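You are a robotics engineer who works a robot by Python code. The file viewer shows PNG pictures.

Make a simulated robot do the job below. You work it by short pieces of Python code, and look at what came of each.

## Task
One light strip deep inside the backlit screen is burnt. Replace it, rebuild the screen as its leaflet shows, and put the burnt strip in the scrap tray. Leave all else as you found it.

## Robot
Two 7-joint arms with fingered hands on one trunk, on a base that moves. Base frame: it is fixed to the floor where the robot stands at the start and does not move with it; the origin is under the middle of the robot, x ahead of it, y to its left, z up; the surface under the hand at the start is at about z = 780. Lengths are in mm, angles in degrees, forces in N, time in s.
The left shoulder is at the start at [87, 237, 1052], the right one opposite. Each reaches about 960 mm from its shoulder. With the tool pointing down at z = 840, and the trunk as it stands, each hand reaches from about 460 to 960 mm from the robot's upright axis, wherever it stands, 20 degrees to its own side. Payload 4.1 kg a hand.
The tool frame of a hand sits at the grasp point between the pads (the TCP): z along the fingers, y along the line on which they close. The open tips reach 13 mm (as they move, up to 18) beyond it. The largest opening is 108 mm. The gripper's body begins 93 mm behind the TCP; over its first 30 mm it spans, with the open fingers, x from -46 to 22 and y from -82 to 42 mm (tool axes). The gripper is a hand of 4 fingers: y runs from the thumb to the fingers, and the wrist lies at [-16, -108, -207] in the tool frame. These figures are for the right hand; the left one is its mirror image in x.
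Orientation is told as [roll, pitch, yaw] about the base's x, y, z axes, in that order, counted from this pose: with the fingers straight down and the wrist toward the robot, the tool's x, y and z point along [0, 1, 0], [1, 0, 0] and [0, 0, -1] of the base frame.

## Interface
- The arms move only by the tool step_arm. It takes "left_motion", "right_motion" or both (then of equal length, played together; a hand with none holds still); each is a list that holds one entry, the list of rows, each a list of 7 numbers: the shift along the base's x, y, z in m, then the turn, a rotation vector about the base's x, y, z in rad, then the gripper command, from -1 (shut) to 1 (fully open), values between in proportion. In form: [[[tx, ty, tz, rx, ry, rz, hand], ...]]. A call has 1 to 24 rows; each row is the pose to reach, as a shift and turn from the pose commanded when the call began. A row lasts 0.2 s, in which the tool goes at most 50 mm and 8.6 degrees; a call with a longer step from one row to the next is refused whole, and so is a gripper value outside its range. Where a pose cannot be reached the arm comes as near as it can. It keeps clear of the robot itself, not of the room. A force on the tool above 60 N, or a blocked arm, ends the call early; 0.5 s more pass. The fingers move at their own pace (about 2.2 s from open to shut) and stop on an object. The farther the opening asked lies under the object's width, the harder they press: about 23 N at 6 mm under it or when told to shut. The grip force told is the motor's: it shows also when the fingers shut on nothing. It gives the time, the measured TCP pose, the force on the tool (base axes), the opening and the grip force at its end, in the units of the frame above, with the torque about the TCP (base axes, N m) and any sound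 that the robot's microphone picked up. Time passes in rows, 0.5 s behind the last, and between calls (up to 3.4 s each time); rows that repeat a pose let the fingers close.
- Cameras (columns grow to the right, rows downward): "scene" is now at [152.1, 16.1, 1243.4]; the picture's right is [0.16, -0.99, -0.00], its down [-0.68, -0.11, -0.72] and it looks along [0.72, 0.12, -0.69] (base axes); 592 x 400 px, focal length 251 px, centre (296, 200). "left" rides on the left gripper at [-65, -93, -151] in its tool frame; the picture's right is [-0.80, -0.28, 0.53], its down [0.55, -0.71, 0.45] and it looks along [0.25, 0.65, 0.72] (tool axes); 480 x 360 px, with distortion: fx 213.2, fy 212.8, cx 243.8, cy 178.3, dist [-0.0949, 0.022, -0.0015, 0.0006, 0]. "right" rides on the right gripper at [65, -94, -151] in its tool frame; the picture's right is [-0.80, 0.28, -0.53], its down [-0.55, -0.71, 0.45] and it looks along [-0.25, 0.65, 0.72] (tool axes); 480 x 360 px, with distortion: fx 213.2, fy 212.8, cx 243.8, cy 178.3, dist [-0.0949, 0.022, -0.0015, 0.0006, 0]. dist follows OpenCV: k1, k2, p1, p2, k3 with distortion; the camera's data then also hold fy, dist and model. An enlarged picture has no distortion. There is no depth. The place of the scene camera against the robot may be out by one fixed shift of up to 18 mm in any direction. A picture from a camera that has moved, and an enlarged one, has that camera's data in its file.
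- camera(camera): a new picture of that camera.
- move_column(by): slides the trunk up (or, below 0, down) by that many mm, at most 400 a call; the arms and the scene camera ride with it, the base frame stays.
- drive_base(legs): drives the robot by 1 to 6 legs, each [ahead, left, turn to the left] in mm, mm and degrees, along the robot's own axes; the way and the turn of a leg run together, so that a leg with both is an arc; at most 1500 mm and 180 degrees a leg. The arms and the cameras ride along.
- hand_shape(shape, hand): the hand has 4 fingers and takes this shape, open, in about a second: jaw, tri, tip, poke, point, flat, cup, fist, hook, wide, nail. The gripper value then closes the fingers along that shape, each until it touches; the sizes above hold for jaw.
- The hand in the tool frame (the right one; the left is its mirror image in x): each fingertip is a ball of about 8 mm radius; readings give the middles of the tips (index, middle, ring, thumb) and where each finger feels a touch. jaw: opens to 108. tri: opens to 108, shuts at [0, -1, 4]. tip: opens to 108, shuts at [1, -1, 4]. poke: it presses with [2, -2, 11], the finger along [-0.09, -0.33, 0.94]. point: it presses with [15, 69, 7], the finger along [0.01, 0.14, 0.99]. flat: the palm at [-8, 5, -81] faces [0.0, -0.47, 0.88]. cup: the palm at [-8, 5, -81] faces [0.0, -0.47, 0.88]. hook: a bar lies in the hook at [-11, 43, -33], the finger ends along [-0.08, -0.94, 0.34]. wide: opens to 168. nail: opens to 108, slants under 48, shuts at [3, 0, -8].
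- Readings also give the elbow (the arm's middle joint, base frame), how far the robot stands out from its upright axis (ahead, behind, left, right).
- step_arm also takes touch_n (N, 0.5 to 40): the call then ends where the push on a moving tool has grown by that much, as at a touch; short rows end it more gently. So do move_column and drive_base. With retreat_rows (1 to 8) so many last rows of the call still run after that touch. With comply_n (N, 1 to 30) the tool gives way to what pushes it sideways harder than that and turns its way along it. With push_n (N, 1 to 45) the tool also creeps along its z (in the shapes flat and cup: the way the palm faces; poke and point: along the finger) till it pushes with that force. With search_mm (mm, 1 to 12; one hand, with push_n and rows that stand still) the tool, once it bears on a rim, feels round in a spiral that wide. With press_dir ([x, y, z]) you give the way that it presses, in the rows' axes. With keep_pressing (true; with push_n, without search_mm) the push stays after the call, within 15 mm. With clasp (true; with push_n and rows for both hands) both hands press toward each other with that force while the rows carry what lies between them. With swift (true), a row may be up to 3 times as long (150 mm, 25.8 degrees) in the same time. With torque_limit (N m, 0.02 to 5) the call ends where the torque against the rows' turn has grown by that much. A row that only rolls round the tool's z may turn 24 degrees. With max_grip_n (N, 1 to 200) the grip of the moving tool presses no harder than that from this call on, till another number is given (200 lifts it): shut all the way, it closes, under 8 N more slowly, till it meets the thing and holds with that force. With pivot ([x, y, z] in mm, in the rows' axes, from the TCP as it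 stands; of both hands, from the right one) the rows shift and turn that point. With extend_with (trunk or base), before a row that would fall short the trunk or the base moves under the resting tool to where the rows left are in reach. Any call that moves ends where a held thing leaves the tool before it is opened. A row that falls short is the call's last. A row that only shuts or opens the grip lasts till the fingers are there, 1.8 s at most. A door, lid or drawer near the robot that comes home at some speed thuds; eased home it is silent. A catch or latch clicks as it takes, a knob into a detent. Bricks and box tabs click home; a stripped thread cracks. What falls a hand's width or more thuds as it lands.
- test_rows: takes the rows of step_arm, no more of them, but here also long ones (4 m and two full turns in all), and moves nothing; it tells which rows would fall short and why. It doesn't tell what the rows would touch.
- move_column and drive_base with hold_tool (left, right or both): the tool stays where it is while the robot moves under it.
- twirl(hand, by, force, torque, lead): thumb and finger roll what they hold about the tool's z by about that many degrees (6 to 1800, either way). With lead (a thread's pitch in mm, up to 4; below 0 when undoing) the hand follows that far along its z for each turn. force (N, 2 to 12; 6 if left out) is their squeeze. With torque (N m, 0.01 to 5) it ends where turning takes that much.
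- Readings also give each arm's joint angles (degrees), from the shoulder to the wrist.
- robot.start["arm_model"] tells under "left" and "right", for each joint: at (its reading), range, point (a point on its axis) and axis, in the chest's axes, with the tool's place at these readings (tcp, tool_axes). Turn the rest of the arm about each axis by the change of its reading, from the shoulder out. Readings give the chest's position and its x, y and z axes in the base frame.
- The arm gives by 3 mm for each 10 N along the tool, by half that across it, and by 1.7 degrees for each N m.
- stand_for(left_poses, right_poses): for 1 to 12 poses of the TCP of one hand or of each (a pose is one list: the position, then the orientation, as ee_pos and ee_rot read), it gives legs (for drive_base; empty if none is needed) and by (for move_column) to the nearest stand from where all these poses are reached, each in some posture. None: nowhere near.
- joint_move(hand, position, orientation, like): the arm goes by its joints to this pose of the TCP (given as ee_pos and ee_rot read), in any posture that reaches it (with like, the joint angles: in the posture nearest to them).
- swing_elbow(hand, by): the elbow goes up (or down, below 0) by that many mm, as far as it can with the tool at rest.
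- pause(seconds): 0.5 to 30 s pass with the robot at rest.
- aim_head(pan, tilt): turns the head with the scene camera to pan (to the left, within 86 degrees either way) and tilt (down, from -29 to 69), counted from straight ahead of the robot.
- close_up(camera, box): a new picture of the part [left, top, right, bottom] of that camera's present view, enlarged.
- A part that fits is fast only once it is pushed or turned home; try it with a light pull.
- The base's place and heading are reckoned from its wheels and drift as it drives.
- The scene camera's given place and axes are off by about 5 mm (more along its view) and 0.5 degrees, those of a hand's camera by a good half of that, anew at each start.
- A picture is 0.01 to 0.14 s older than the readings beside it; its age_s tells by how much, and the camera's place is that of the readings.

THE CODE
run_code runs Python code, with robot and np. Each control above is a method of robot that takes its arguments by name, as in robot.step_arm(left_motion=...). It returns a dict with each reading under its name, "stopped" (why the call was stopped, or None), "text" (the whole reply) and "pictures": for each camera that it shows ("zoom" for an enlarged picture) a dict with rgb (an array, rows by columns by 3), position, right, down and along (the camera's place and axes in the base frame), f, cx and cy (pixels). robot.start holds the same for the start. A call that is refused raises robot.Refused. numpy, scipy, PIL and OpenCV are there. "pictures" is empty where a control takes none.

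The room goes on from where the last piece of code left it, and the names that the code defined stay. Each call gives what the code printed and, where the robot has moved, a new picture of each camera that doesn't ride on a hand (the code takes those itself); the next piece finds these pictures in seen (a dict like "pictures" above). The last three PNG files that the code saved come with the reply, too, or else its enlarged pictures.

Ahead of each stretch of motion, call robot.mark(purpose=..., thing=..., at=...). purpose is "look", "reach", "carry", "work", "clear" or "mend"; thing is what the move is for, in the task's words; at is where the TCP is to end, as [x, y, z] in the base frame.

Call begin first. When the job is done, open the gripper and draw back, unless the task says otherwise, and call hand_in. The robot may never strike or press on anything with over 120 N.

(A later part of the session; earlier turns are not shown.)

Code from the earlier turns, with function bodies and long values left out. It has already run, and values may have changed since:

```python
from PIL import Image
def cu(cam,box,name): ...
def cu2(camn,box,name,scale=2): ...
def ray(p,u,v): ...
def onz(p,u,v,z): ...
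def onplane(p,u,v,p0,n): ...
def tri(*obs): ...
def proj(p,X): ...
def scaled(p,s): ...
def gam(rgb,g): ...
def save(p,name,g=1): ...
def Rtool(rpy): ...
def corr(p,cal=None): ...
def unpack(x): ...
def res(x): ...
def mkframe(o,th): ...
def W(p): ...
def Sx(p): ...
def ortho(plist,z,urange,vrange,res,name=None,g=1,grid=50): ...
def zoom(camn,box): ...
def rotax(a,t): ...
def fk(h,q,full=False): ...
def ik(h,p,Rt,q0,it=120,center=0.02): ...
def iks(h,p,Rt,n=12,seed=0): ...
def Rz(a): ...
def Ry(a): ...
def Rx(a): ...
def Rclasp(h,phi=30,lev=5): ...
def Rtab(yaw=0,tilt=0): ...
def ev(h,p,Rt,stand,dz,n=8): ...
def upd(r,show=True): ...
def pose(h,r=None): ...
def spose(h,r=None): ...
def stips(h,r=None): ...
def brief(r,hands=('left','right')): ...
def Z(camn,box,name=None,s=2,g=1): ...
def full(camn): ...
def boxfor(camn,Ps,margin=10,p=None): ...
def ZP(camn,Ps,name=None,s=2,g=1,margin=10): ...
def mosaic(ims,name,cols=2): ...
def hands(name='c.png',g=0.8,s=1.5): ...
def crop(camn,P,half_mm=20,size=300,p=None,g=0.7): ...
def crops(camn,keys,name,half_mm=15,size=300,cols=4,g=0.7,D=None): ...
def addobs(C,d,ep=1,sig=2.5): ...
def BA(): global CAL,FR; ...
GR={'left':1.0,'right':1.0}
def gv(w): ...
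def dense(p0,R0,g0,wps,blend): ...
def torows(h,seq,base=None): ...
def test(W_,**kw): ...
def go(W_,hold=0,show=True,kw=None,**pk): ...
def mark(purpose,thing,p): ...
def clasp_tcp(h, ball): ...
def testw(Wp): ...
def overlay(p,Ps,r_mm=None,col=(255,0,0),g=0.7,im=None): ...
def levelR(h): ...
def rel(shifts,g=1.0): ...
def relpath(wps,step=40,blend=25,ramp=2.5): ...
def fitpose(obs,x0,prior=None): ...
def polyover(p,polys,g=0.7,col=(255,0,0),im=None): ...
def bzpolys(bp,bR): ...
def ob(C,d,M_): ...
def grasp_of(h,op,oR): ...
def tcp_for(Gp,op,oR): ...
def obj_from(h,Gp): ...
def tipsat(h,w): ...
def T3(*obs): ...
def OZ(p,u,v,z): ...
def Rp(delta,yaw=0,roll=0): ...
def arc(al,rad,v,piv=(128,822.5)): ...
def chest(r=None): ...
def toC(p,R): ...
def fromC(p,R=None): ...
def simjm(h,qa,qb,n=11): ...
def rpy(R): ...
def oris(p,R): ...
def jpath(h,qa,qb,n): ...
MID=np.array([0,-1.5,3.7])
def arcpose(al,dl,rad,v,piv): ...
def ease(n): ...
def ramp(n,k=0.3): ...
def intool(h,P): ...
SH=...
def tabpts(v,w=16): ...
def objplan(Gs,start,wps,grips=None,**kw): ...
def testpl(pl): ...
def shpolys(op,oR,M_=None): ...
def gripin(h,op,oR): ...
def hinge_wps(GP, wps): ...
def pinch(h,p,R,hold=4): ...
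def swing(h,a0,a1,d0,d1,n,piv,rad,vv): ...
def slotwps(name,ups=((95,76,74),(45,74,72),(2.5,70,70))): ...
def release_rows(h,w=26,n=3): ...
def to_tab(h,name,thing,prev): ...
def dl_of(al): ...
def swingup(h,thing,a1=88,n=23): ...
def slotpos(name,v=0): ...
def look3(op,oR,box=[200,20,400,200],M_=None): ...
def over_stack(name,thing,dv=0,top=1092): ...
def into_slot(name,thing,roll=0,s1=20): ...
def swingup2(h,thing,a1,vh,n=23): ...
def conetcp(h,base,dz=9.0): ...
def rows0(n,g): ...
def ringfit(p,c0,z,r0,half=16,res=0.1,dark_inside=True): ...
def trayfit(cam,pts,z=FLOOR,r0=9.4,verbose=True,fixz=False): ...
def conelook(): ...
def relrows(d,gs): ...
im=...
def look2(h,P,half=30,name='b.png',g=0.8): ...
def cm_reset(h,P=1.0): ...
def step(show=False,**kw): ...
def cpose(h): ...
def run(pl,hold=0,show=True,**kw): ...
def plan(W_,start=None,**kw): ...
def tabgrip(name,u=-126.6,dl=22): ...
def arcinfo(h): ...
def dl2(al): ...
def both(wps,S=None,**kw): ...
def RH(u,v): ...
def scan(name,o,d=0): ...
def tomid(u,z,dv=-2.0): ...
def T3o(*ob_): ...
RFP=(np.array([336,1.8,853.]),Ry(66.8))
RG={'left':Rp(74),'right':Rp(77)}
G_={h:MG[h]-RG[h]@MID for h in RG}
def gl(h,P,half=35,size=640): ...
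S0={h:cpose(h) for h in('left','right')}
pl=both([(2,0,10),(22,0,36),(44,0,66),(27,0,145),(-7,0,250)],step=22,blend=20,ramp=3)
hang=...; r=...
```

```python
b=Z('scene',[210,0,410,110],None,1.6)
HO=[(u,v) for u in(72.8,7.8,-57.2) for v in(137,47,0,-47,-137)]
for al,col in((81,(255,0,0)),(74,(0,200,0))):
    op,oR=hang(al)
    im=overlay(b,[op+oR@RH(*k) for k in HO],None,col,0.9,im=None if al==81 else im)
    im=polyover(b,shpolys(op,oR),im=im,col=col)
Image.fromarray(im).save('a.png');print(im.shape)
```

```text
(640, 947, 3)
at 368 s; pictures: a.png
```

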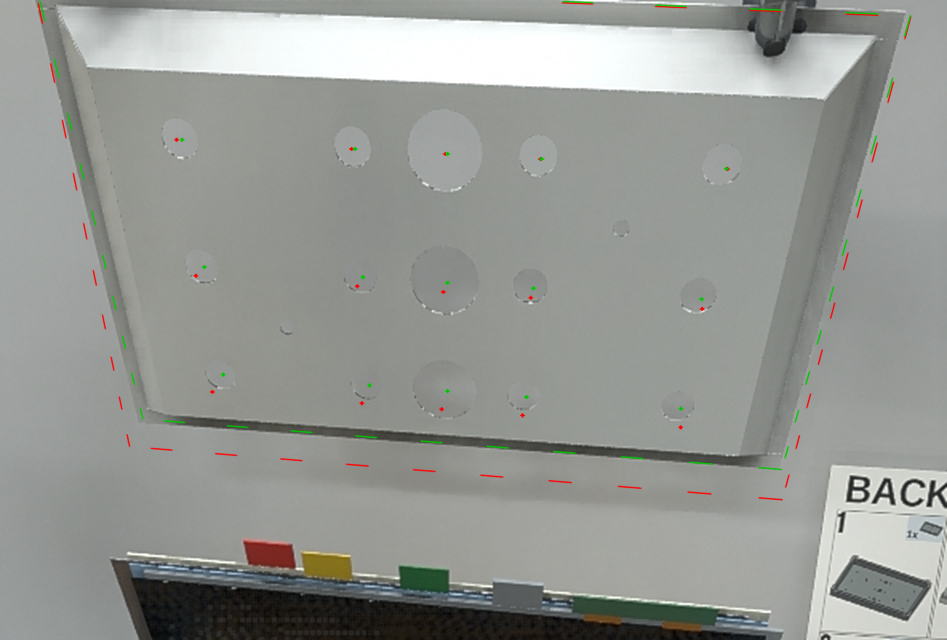

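```python
S0={h:cpose(h) for h in('left','right')}
op,oR=hang(73.7);print(op)
tgt=np.array([137,op[1]+0.7,840])
d=tgt-op;print(d)
pl=both([(-110,0,-3),(d[0]+8,d[1],-85),d],step=26,blend=45,ramp=3)
if testpl(pl):
    mark('carry','reflector',pl['left'][-1][0])
    r=run(pl,hold=2)
    op,oR=hang(73.7);print(op)
    b,l,rr=look3(op,oR,[190,90,390,260])
```

```text
[ 298.54    0.81 1093.26]
[-161.54    0.7  -253.26]
17 rows: every row is in reach
t 372.3 stopped: None
  left S [  68.2   161.31 1085.6 ] F [-0.2   1.33  0.5 ] T [0.02, -0.03, 0.01] open 0.0 grip 14.2 q [54, 65, -44, 122, 38, -76, 65]
  right S [  74.81 -149.49 1068.3 ] F [-0.5  -0.89 -0.3 ] T [0.01, -0.0, 0.03] open 0.0 grip 13.7 q [65, 31, -51, 110, 26, -98, 71]
   left_mean force [-0.86, 1.65, -0.36]
   left_touch [[-8.9, 0.5, 4.1], [9.3, -1.6, 4.1], None, [-0.4, -2.2, 3.2]]
   right_mean force [0.48, -1.78, -0.34]
   right_touch [[9.6, -0.8, 5.3], [-9.0, -1.3, 4.8], None, [0.5, -3.1, 5.4]]
   left joints allow a turn about the tool's z of [230.0, -100.0]
   right joints allow a turn about the tool's z of [90.0, -240.0]
   err left [ 1.74 -0.79 -0.85] cmd err [ 1.16 -0.53 -0.57] [-0.0, 0.0, -0.0]
   err right [-0.92 -0.15 -0.26] cmd err [-0.65 -0.11 -0.18] [-0.1, -0.1, 0.08]
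[138.9    0.98 838.46]
at 372 s; pictures: scene, a.png, b.png
```

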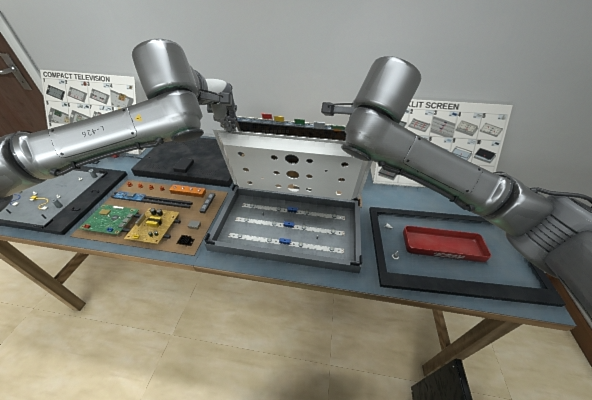

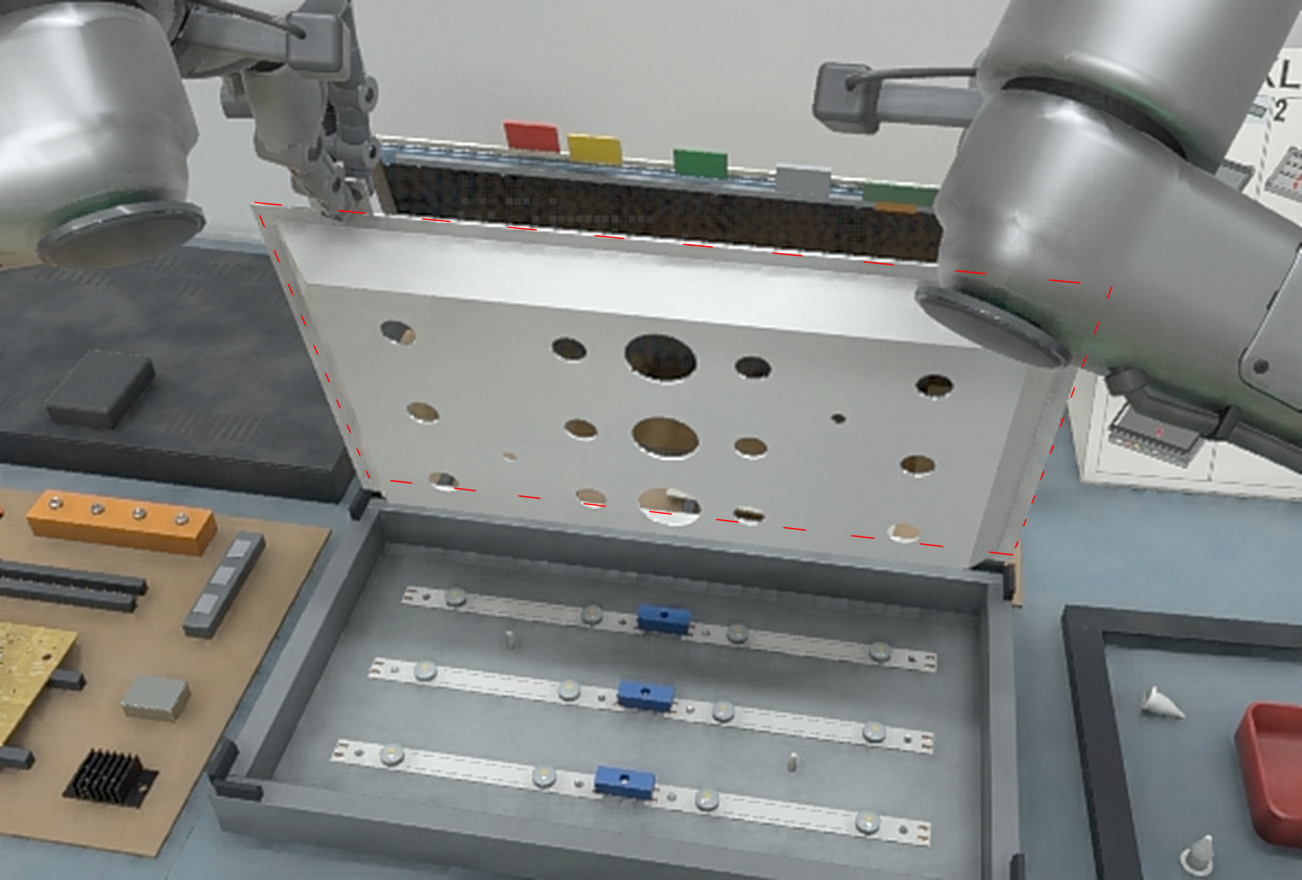

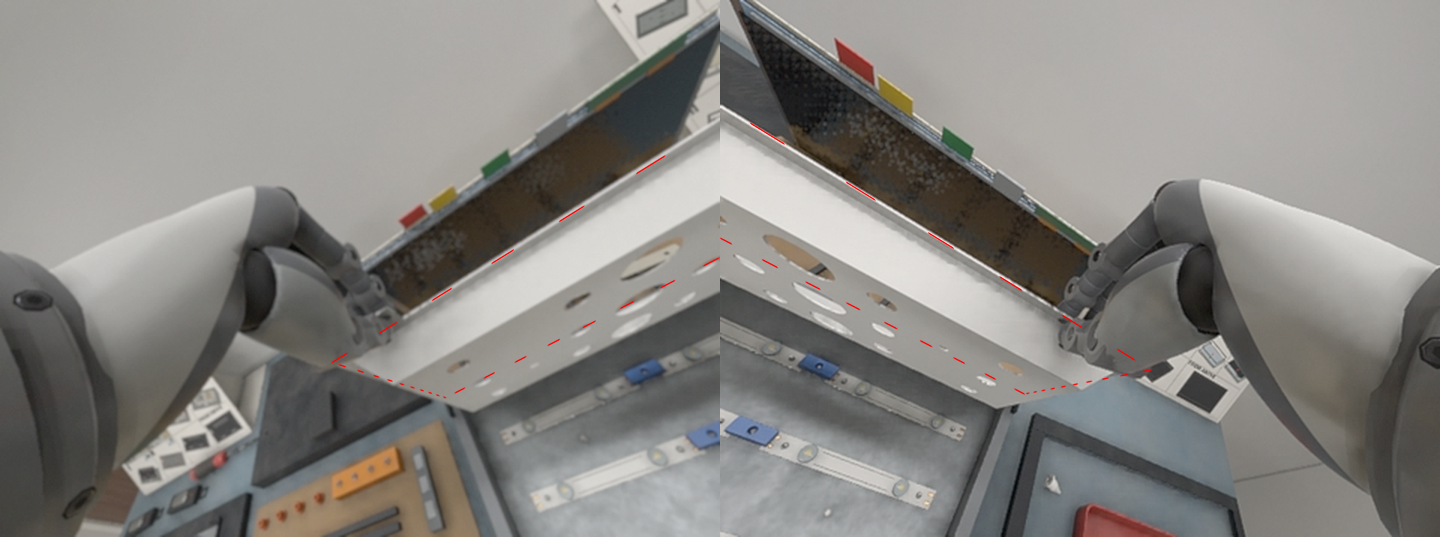

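```python
obs=[(RH(-57.2,137),b,397.5,332.5),(RH(-57.2,47),b,569.5,349.5),(RH(-57.2,0),b,660.5,358.5),(RH(-57.2,-47),b,752.5,368),(RH(-57.2,-137),b,934.5,386),
(RH(7.8,137),b,423,412.5),(RH(7.8,47),b,581,429),(RH(7.8,0),b,665.5,438),(RH(7.8,-47),b,750.5,447.5),(RH(7.8,-137),b,917.5,466),
(RH(72.8,137),b,444,482),(RH(72.8,47),b,591.5,498),(RH(72.8,0),b,670,507),(RH(72.8,-47),b,748.5,516),(RH(72.8,-137),b,903,533.5),(SH['TL'],b,250,202)]
op2,oR2=fitpose(obs,[*op,0,73.7,0])
for k in('BL','BR','TL','TR'): print(k,op2+oR2@SH[k])
for h in('left','right'): print(h,gripin(h,op2,oR2))
D={'BL':op2+oR2@SH['BL'],'BR':op2+oR2@SH['BR']}
ims=[]
for cam,k in(('scene','BL'),('scene','BR'),('left','BL'),('right','BR')):
    o=crop(cam,D[k]-[0,0,8],30,600)
    im=polyover(o,shpolys(op2,oR2),0.7)
    s=1 if k=='BL' else -1
    im=polyover(o,[[[120,2.5+s*208.5,825],[144.2,2.5+s*208.5,825],[144.2,2.5+s*185,825]]],im=im,col=(0,255,0))
    ims.append(im)
mosaic(ims,'b.png',2)
```

```text
fit [133.36, 1.94, 836.84, -0.42, 75.55, 0.02] res [0.1, -0.0, -0.7, 0.1, -0.4, 0.2, 0.4, -0.0, -0.0, 0.1, -0.6, 0.2, -0.2, 0.5, -0.3, 0.5, 0.2, 0.1, 0.4, -0.6, -0.2, -0.4, -0.4, 0.1, -0.6, -0.1, 0.3, -0.2, 0.8, -0.4, 1.2, -0.2]
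BL [132.46 209.43 835.75]
BR [ 134.27 -205.56  837.93]
TL [  72.45  210.39 1068.65]
TR [  74.26 -204.6  1070.82]
left [-254.04  158.38   -1.54]
right [-234.48 -152.36   -1.38]
at 372 s; pictures: b.png
```

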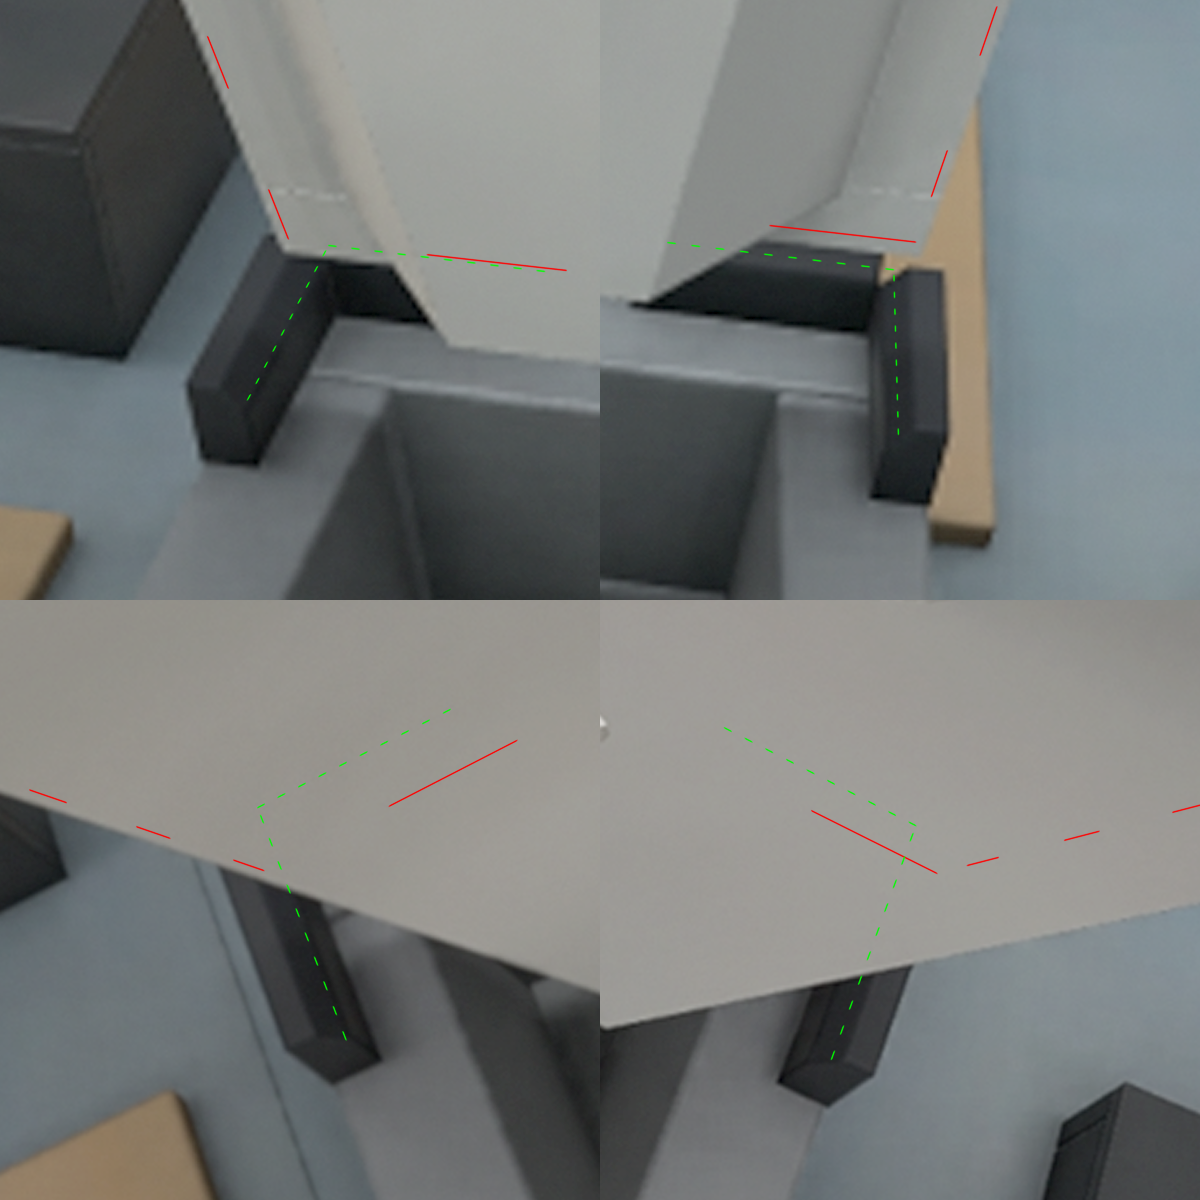

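```python
GP={h:gripin(h,op2,oR2) for h in('left','right')}
S0={h:cpose(h) for h in('left','right')}
# equalise: left corner is ~2 mm nearer and lower than the right one
Wp={'left':[(S0['left'][0]+[7.5,0.3,-14],S0['left'][1],-1.0),(S0['left'][0]+[12.5,0.3,-19.5],S0['left'][1],-1.0)],
    'right':[(S0['right'][0]+[6.5,0.3,-15],S0['right'][1],-1.0),(S0['right'][0]+[10.5,0.3,-21.3],S0['right'][1],-1.0)]}
mark('carry','reflector',Wp['left'][-1][0])
r=go(Wp,step=5,blend=3,hold=2)
def corners(name='b.png',z=820,half=25,extra=[]):
    ims=[]
    for cam,s in (('scene',1),('scene',-1)):
        o=crop(cam,np.array([140,2.5+s*205,z]),half,600);ims.append(gam(o['rgb'],0.7))
    mosaic(ims+extra,name,2)
corners()
```

```text
t 374.6 stopped: None
  left S [  79.01  162.24 1066.  ] F [0.36 1.46 0.3 ] T [0.04, -0.01, -0.05] open 0.0 grip 14.1 q [53, 64, -45, 119, 36, -74, 64]
  right S [  84.95 -148.66 1047.6 ] F [ 0.42 -0.98 -0.1 ] T [-0.01, 0.01, 0.05] open 0.0 grip 14.4 q [64, 30, -52, 108, 24, -95, 70]
   left_mean force [-0.23, 0.88, -0.18]
   left_touch [[-8.0, -1.2, 3.2], [10.5, -1.5, 4.8], None, [-0.6, -1.2, 3.0]]
   right_mean force [0.07, -0.86, -0.34]
   right_touch [[9.5, -0.8, 4.7], [-9.3, -0.4, 4.4], None, [0.2, -4.0, 4.0]]
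   left joints allow a turn about the tool's z of [230.0, -110.0]
   right joints allow a turn about the tool's z of [100.0, -230.0]
   err left [-1.12  0.37 -0.38] cmd err [-0.46  0.15 -0.16] [-0.0, 0.0, -0.0]
   err right [-0.63  0.48  0.52] cmd err [-0.27  0.2   0.22] [0.0, 0.0, -0.0]
at 375 s; pictures: scene, b.png
```

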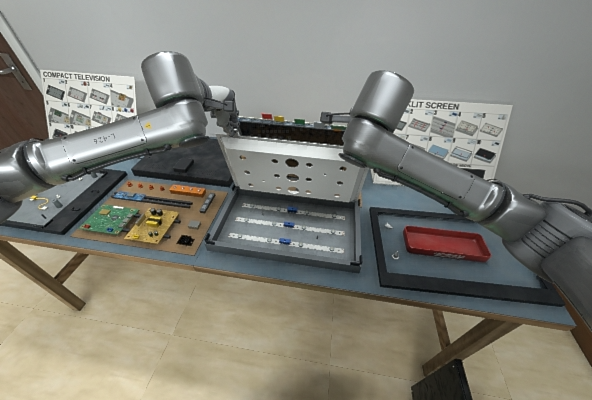

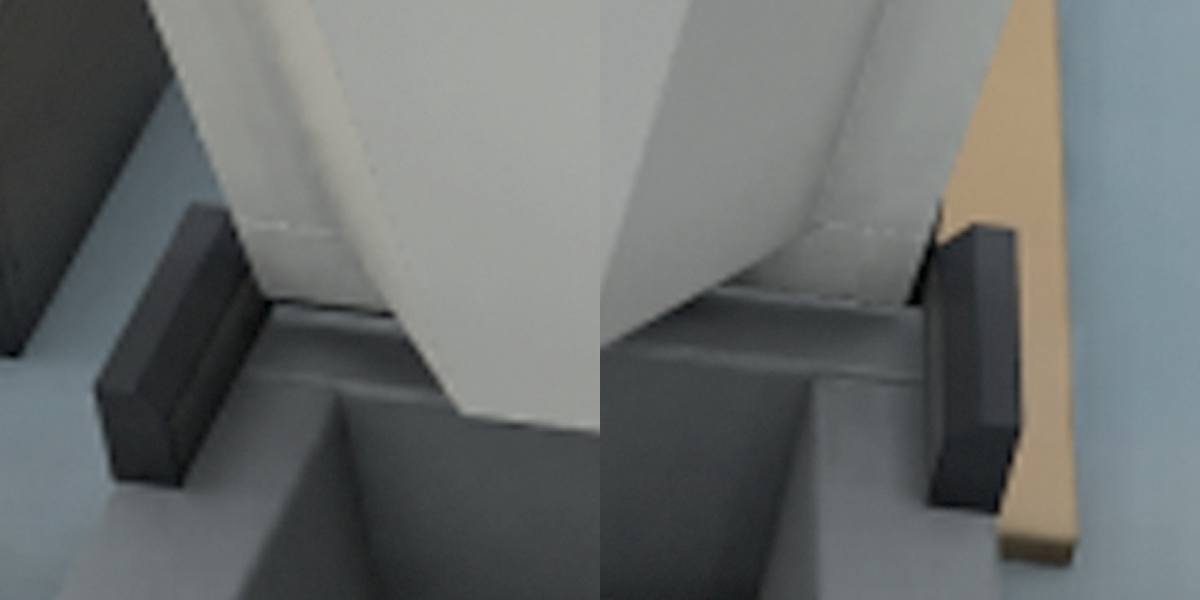

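```python
PIV=(143.4,815.5)
def swing(h,als,rad,v,piv,dlf=dl2,g=-1.0): return [(*arcpose(a,dlf(a),rad,v,piv),g) for a in als]
pR,RR=cpose('right');pL,RL=cpose('left')
m=pL+RL@MID;a0=np.degrees(np.arctan2(m[2]-PIV[1],PIV[0]-m[0]));print(m,a0,np.hypot(m[2]-PIV[1],PIV[0]-m[0]))
mark('clear','reflector',pR-RR[:,2]*30)
# right opens and lifts off, left sinks the last 0.7 mm
up=pR-RR[:,2]*28
pl={'right':[(pR,RR,gv(16)),(pR,RR,gv(16)),(pR-RR[:,2]*6,RR,gv(20)),(pR-RR[:,2]*17,RR,gv(24)),(up,RR,gv(28))]}
r=run(pl,max_grip_n=200)
print(stips('right'))
if not r['stopped']:
    Wp={'left':swing('left',np.linspace(a0-2,14,25),254.0,162.0,PIV),
        'right':[(up+[-15,-50,25],RR,gv(30)),(np.array([10,-300,1050.]),Rp(82),gv(30)),(np.array([-20,-314,900.]),Rp(87.6),gv(30))]}
    pl=plan(Wp,step=24,blend=25,ramp=2.5)
    pl['left']=plan({'left':Wp['left']},step=20,blend=3,ramp=3)['left']
    n=max(len(pl['left']),len(pl['right']))
    for h in pl: pl[h]=pl[h]+[pl[h][-1]]*(n-len(pl[h]))
    print(n,[ (np.round(a[0]).tolist(),np.round(b_[0]).tolist()) for a,b_ in zip(pl['left'],pl['right'])])
    ok=testpl(pl)
```

```text
[  79.26  162.03 1062.25] 75.4298544151222 254.95167626086536
t 377.1 stopped: None
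  right S [  79.02 -150.11 1074.1 ] F [ 0.   0.  -0.7] T [0.0, -0.02, 0.0] open 28.3 grip 0.1 q [66, 31, -50, 109, 27, -98, 70]
   left_touch [[-8.3, -1.2, 4.6], [8.0, -1.2, 3.6], None, [-1.0, -2.2, 3.1]]
   right joints allow a turn about the tool's z of [90.0, -230.0]
   err right [ 0.   -1.18 -0.48] cmd err [ 0.   -0.37 -0.15] [-0.1, -0.1, -0.12]
[[ 100.31 -141.48 1074.93]
 [ 100.45 -158.58 1075.  ]
 [  58.23 -176.65 1130.93]
 [  58.08 -150.16 1066.15]]
Traceback (most recent call last):
  File "code199", line 15, in <module>
    pl=plan(Wp,step=24,blend=25,ramp=2.5)
  File "code120", line 34, in plan
    def plan(W_,start=None,**kw): return _plan0(W_,start=start or {h:cpose(h) for h in W_},**kw)
                                         ~~~~~~^^^^^^^^^^^^^^^^^^^^^^^^^^^^^^^^^^^^^^^^^^^^^^^^^
  File "code19", line 23, in plan
    c=np.max([np.maximum(np.linalg.norm(np.diff(d[0],axis=0),axis=1)/step,np.degrees((d[1][1:]*d[1][:-1].inv()).magnitude())/astep) for d in Dn.values()],0)+1e-9
      ~~~~~~^^^^^^^^^^^^^^^^^^^^^^^^^^^^^^^^^^^^^^^^^^^^^^^^^^^^^^^^^^^^^^^^^^^^^^^^^^^^^^^^^^^^^^^^^^^^^^^^^^^^^^^^^^^^^^^^^^^^^^^^^^^^^^^^^^^^^^^^^^^^^^^^
ValueError: setting an array element with a sequence. The requested array has an inhomogeneous shape after 1 dimensions. The detected shape was (2,) + inhomogeneous part.
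at 377 s; pictures: scene
```

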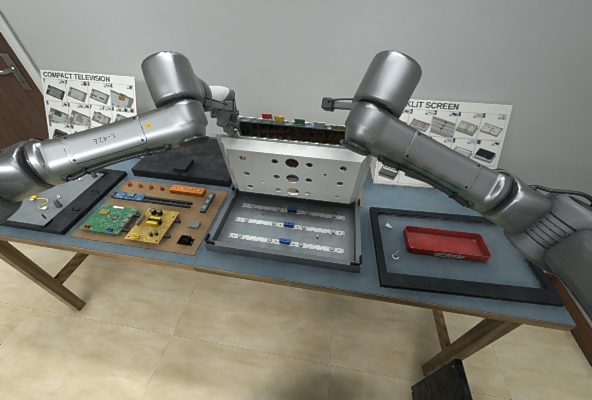

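```python
def plan2(spec,delay={}):
    pl={h:plan({h:w},**k)[h] for h,(w,k) in spec.items()}
    for h,d in delay.items(): pl[h]=[(*cpose(h),GR[h])]*d+pl[h]
    n=max(len(s) for s in pl.values())
    return {h:s+[s[-1]]*(n-len(s)) for h,s in pl.items()}
pl=plan2({'left':(swing('left',np.linspace(a0-2,14,25),254.0,162.0,PIV),dict(step=20,blend=3,ramp=3)),
          'right':([(up+[-15,-50,25],RR,gv(30)),(np.array([10,-300,1050.]),Rp(82),gv(30)),(np.array([-20,-314,890.]),Rp(87.6),gv(30))],dict(step=24,blend=25,ramp=2.5))})
if testpl(pl):
    mark('carry','reflector',pl['left'][-1][0])
    r=run(pl,hold=1)
    al=14;op,oR=np.array([143.4,2.5,815.5]),Ry(al)
    b,l,rr=look3(op,oR,[190,150,390,290])
```

```text
17 rows: every row is in reach
t 382.0 stopped: None
  left S [-106.27  164.36  880.2 ] F [ 1.23  0.23 -1.5 ] T [-0.01, -0.05, 0.03] open 0.0 grip 13.6 q [-4, 51, -42, 110, -92, -54, 128]
  right S [ -19.45 -314.22  889.5 ] F [-0.1   0.03 -0.3 ] T [-0.02, -0.0, 0.0] open 30.7 grip 0.0 q [36, 48, -47, 124, 25, -86, 66]
   left_touch [[-9.8, -0.9, 4.4], [10.7, -0.8, 5.2], None, [-1.1, -3.0, 2.0]]
   left joints allow a turn about the tool's z of [240.0, -140.0]
   right joints allow a turn about the tool's z of [40.0, -240.0]
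   err left [-0.34  2.36  0.48] cmd err [-0.26  1.77  0.36] [-0.15, 0.1, -0.23]
   err right [ 0.55 -0.22 -0.5 ] cmd err [ 0.34 -0.14 -0.31] [0.2, 0.3, 0.15]
at 382 s; pictures: scene, a.png, b.png
```

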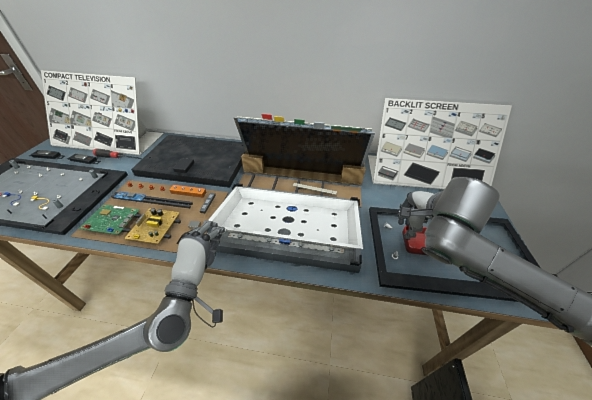

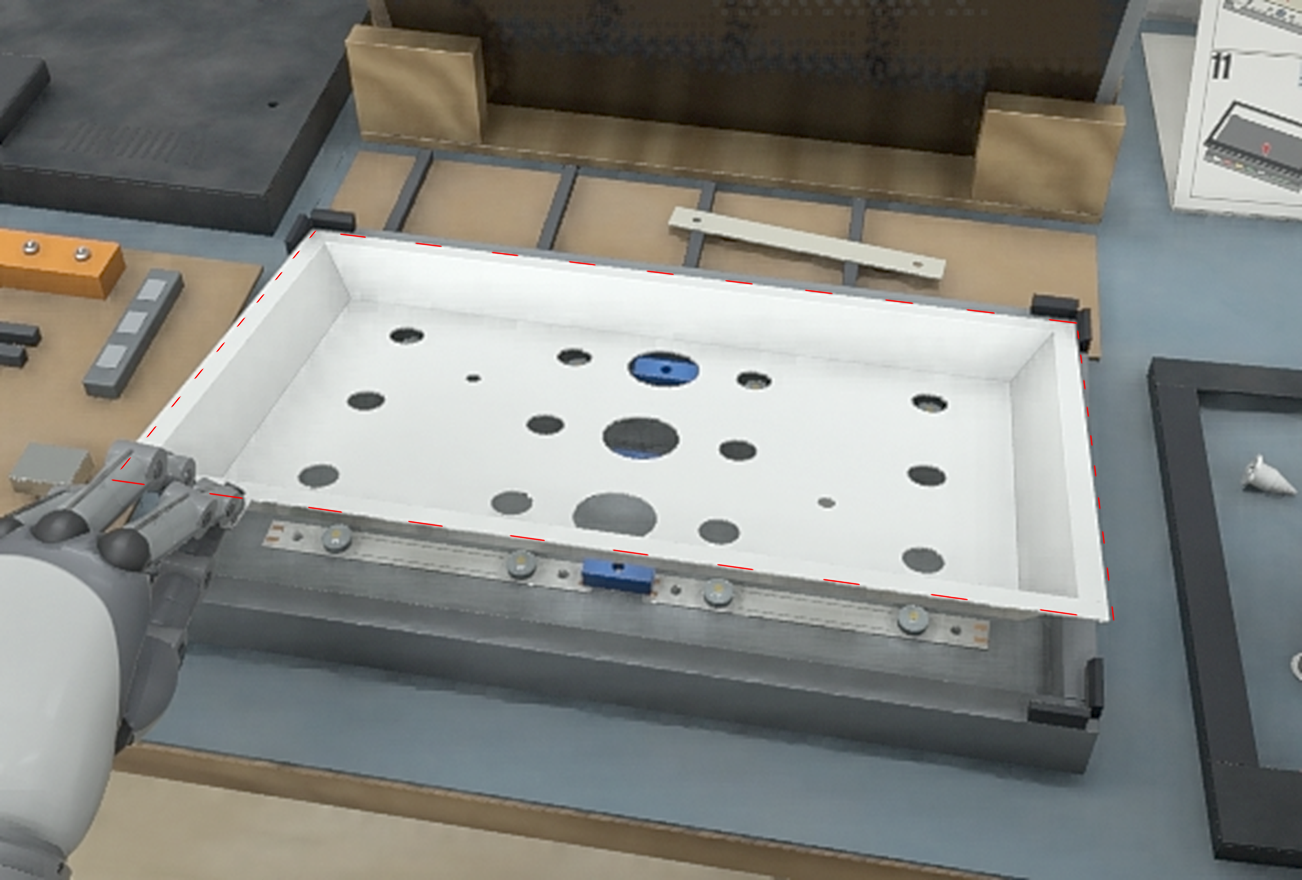

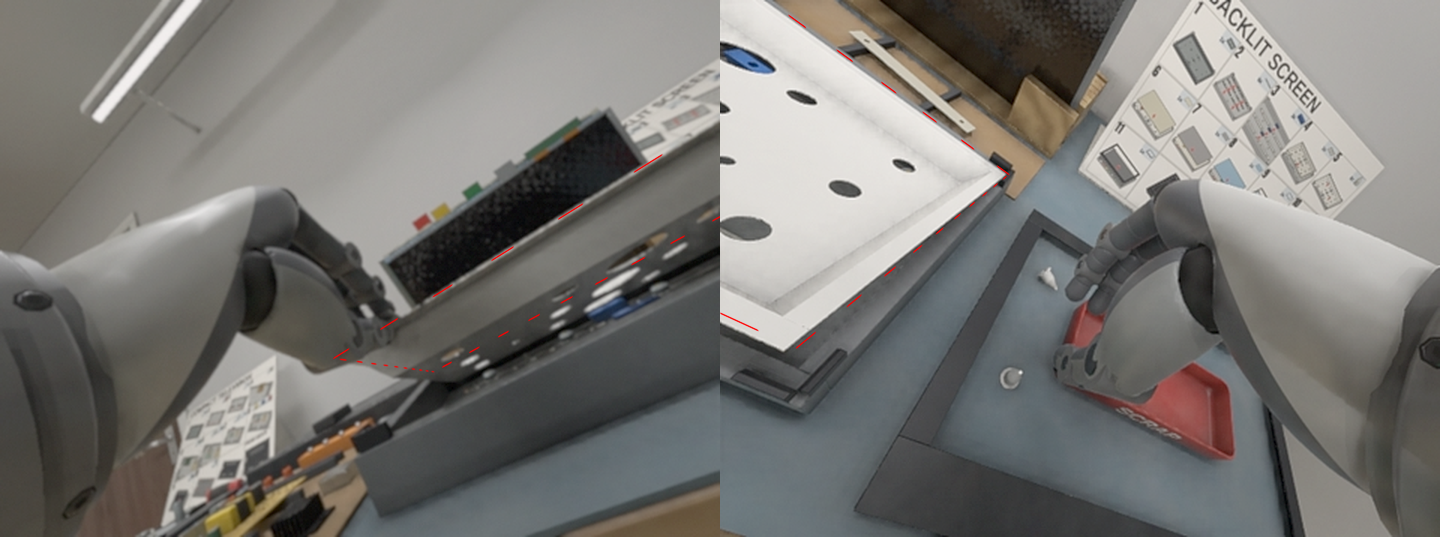

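```python
RHt=lambda u,v: RH(u,v)+[0,0,1.2]
obs=[(RHt(-57.2,137),b,319,475.5),(RHt(-57.2,47),b,512,502.5),(RHt(-57.2,-47),b,719,531),(RHt(-57.2,-137),b,923,559.5),
(RHt(7.8,137),b,365.5,400),(RHt(7.8,47),b,545.5,424),(RHt(7.8,0),b,641,437.5),(RHt(7.8,-47),b,737.5,450),(RHt(7.8,-137),b,926.5,475),
(RHt(72.8,137),b,406.5,335.5),(RHt(72.8,47),b,574.5,357),(RHt(72.8,0),b,663.5,368.5),(RHt(72.8,-47),b,754,380),(RHt(72.8,-137),b,929.5,403),
(SH['TR'],b,1109,620),(SH['BL'],b,314,230),(SH['BR'],b,1076,322),(SH['TR'],rr,786-720,349),(SH['BR'],rr,1006-720,173)]
op2,oR2=fitpose(obs,[*op,0,14,0])
for k in('BL','BR','TL','TR'): print(k,op2+oR2@SH[k])
print(gripin('left',op2,oR2))
o=crop('right',np.array([140,-202,818]),25,600)
corners(extra=[gam(o['rgb'],0.8)])
```

```text
fit [142.6, 3.62, 816.43, -0.06, 14.08, -0.25] res [-0.8, 0.1, -0.6, 0.2, 0.1, 0.8, 0.6, 0.9, 0.3, 0.2, -0.1, 0.3, 0.1, -0.3, 0.5, 0.2, 0.9, 0.6, 0.4, -0.4, 0.2, -0.3, 0.5, -0.3, 0.4, -0.1, 1.1, -0.3, -0.4, -0.3, -1.1, -0.5, -1.4, 0.7, -0.4, -1.7, 1.2, 0.2]
BL [143.46 211.11 816.1 ]
BR [ 141.75 -203.88  816.76]
TL [-89.82 212.17 874.6 ]
TR [ -91.52 -202.83  875.27]
[-254.15  159.62   -0.6 ]
at 382 s; pictures: b.png
```

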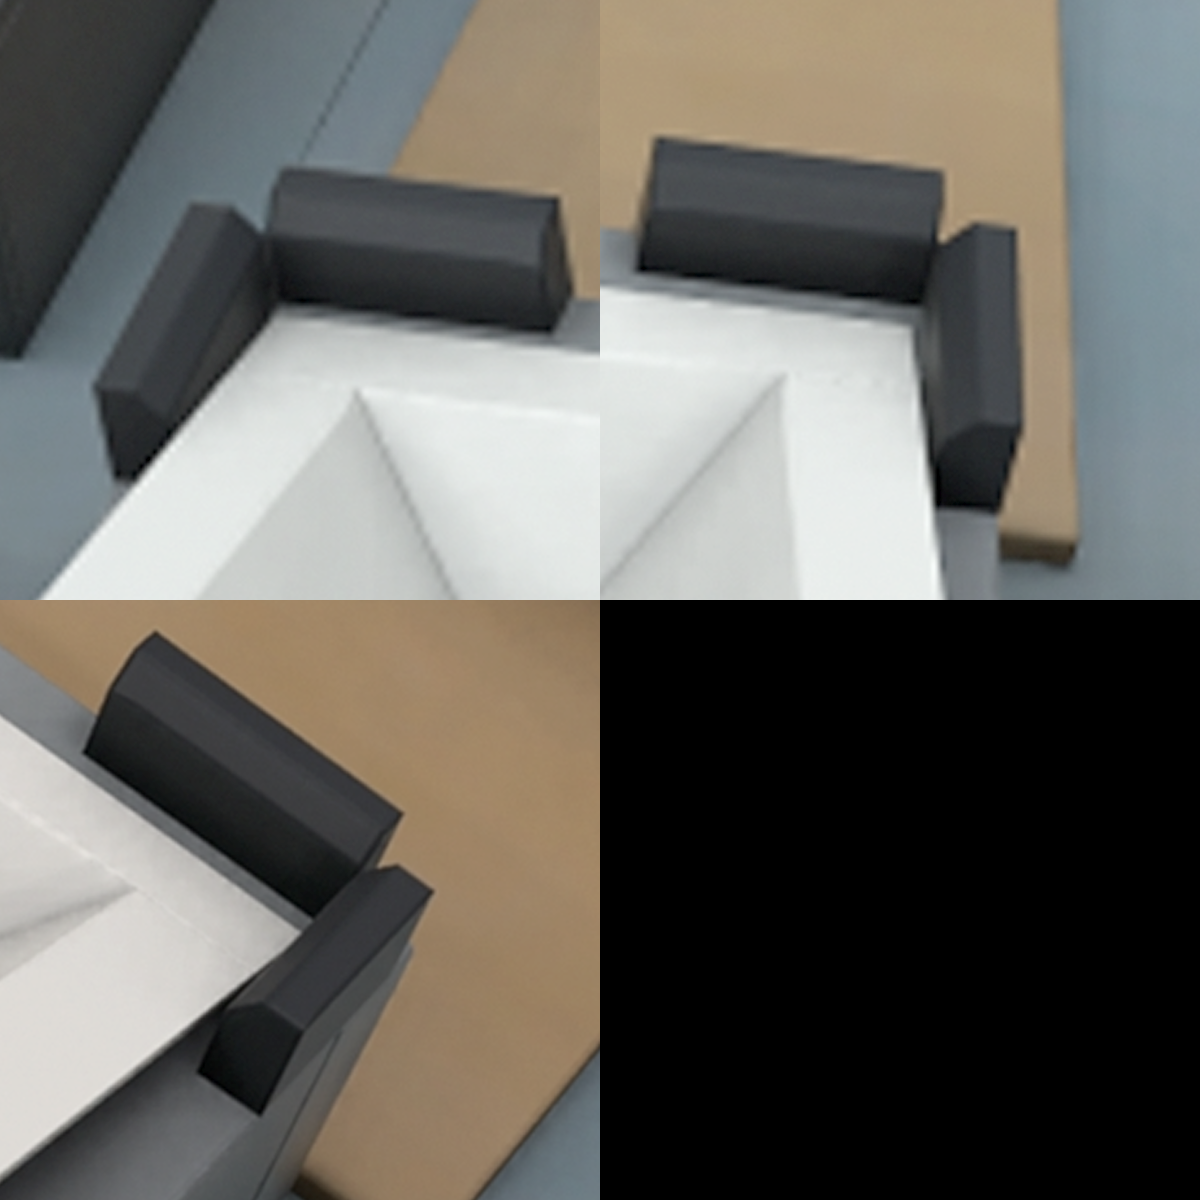

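```python
pl=plan({'left':swing('left',[12.5,10,8,6,4,2.5,1.2,0.25],253.8,161.5,PIV)},step=6,blend=2,ramp=1.5)
mark('carry','reflector',pl['left'][-1][0])
r=run(pl,hold=1,touch_n=4)
m=spose('left')[0]+spose('left')[1]@MID;print(m)
b=Z('scene',[195,175,375,285],'a.png',2.2,0.9)
o=crop('right',np.array([-92,-202,818]),25,600);o2=crop('left',np.array([-100,162,815]),50,600)
corners(extra=[gam(o['rgb'],0.8),gam(o2['rgb'],0.8)])
```

```text
t 385.2 stopped: stopped in row 12 (left hand): the force on the tool changed by as much as was asked; the commanded pose now lies on the row's line, as far along as the tool got
  left S [-111.79  159.94  826.7 ] F [1.08 2.7  1.3 ] T [-0.01, -0.09, -0.01] open 0.0 grip 14.0 q [-4, 48, -45, 102, -99, -58, 135]
   left_touch [[-9.1, -1.5, 5.1], [6.7, -0.3, 9.4], None, [-0.8, -3.9, -1.8]]
   left joints allow a turn about the tool's z of [290.0, -150.0]
   stopped in row 12 (left hand) the force on the tool changed by as much as was asked; the commanded pose now lies on the row's line, as far along as the tool got
   err left [ 1.48 -1.56  7.32] cmd err [ 1.48 -1.56  7.32] [-0.11, -0.6, 0.66]
[-108.89  159.97  823.95]
at 385 s; pictures: scene, a.png, b.png
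```

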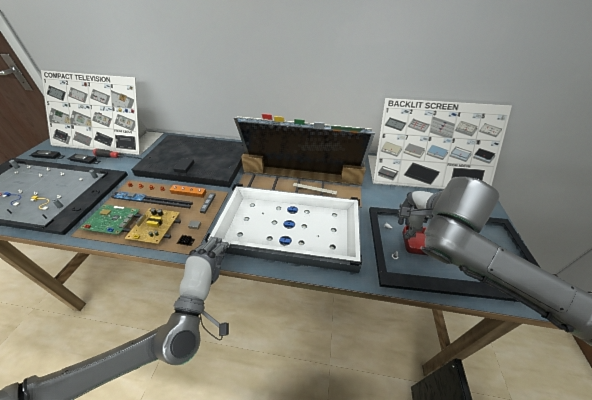

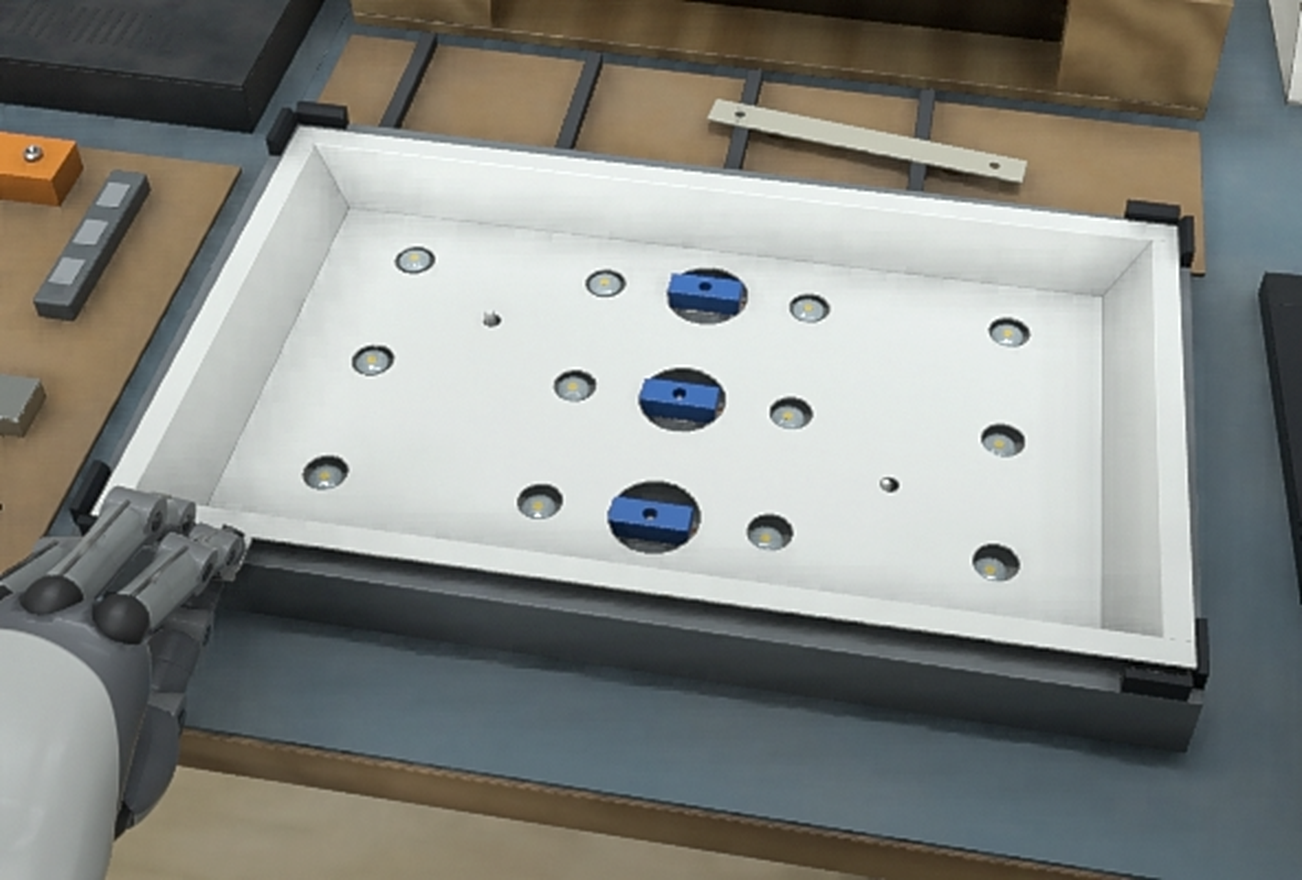

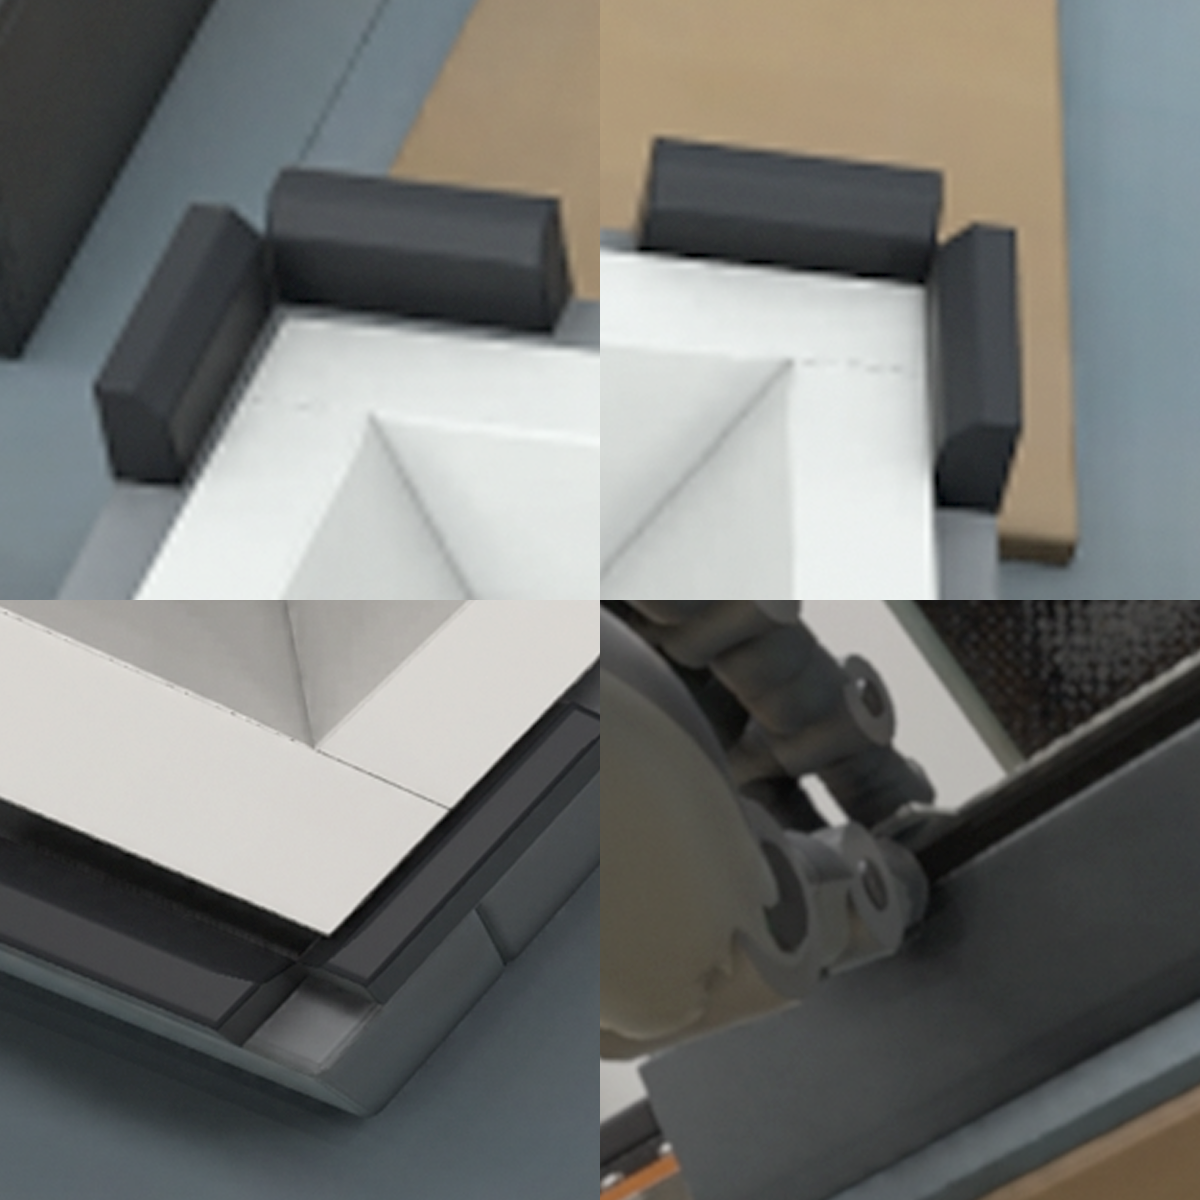

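```python
p,R=cpose('left')
pl=plan({'left':[(np.array([-112.3,161.8,825.0]),Rp(22),-1.0),(np.array([-112.8,162.2,819.0]),Rp(22),-1.0)]},step=3,blend=1,ramp=1)
r=run(pl,hold=1,touch_n=5)
m=spose('left')[0]+spose('left')[1]@MID;print(m,stips('left'))
b=Z('scene',[195,175,375,285],'a.png',2.2,0.9)
o=crop('right',np.array([-92,-202,818]),25,600);o2=crop('left',np.array([-100,162,815]),50,600)
corners(extra=[gam(o['rgb'],0.8),gam(o2['rgb'],0.8)])
```

```text
t 386.7 stopped: None
  left S [-112.63  161.89  819.1 ] F [ 3.51 -0.19  1.7 ] T [-0.03, -0.18, 0.06] open 0.0 grip 14.3 q [-4, 49, -45, 101, -99, -57, 136]
   left_touch [[-9.4, -1.7, 4.8], [6.2, 1.3, 10.1], None, [-1.0, -4.7, -1.3]]
   left joints allow a turn about the tool's z of [280.0, -150.0]
   err left [ 0.17 -0.31  0.1 ] cmd err [ 0.01 -0.02  0.01] [0.08, 0.1, -0.37]
[-109.77  161.88  816.32] [[-107.71  153.36  821.5 ]
 [-106.71  170.95  822.13]
 [-179.48  189.7   841.71]
 [-113.06  160.41  809.56]]
at 387 s; pictures: scene, a.png, b.png
```

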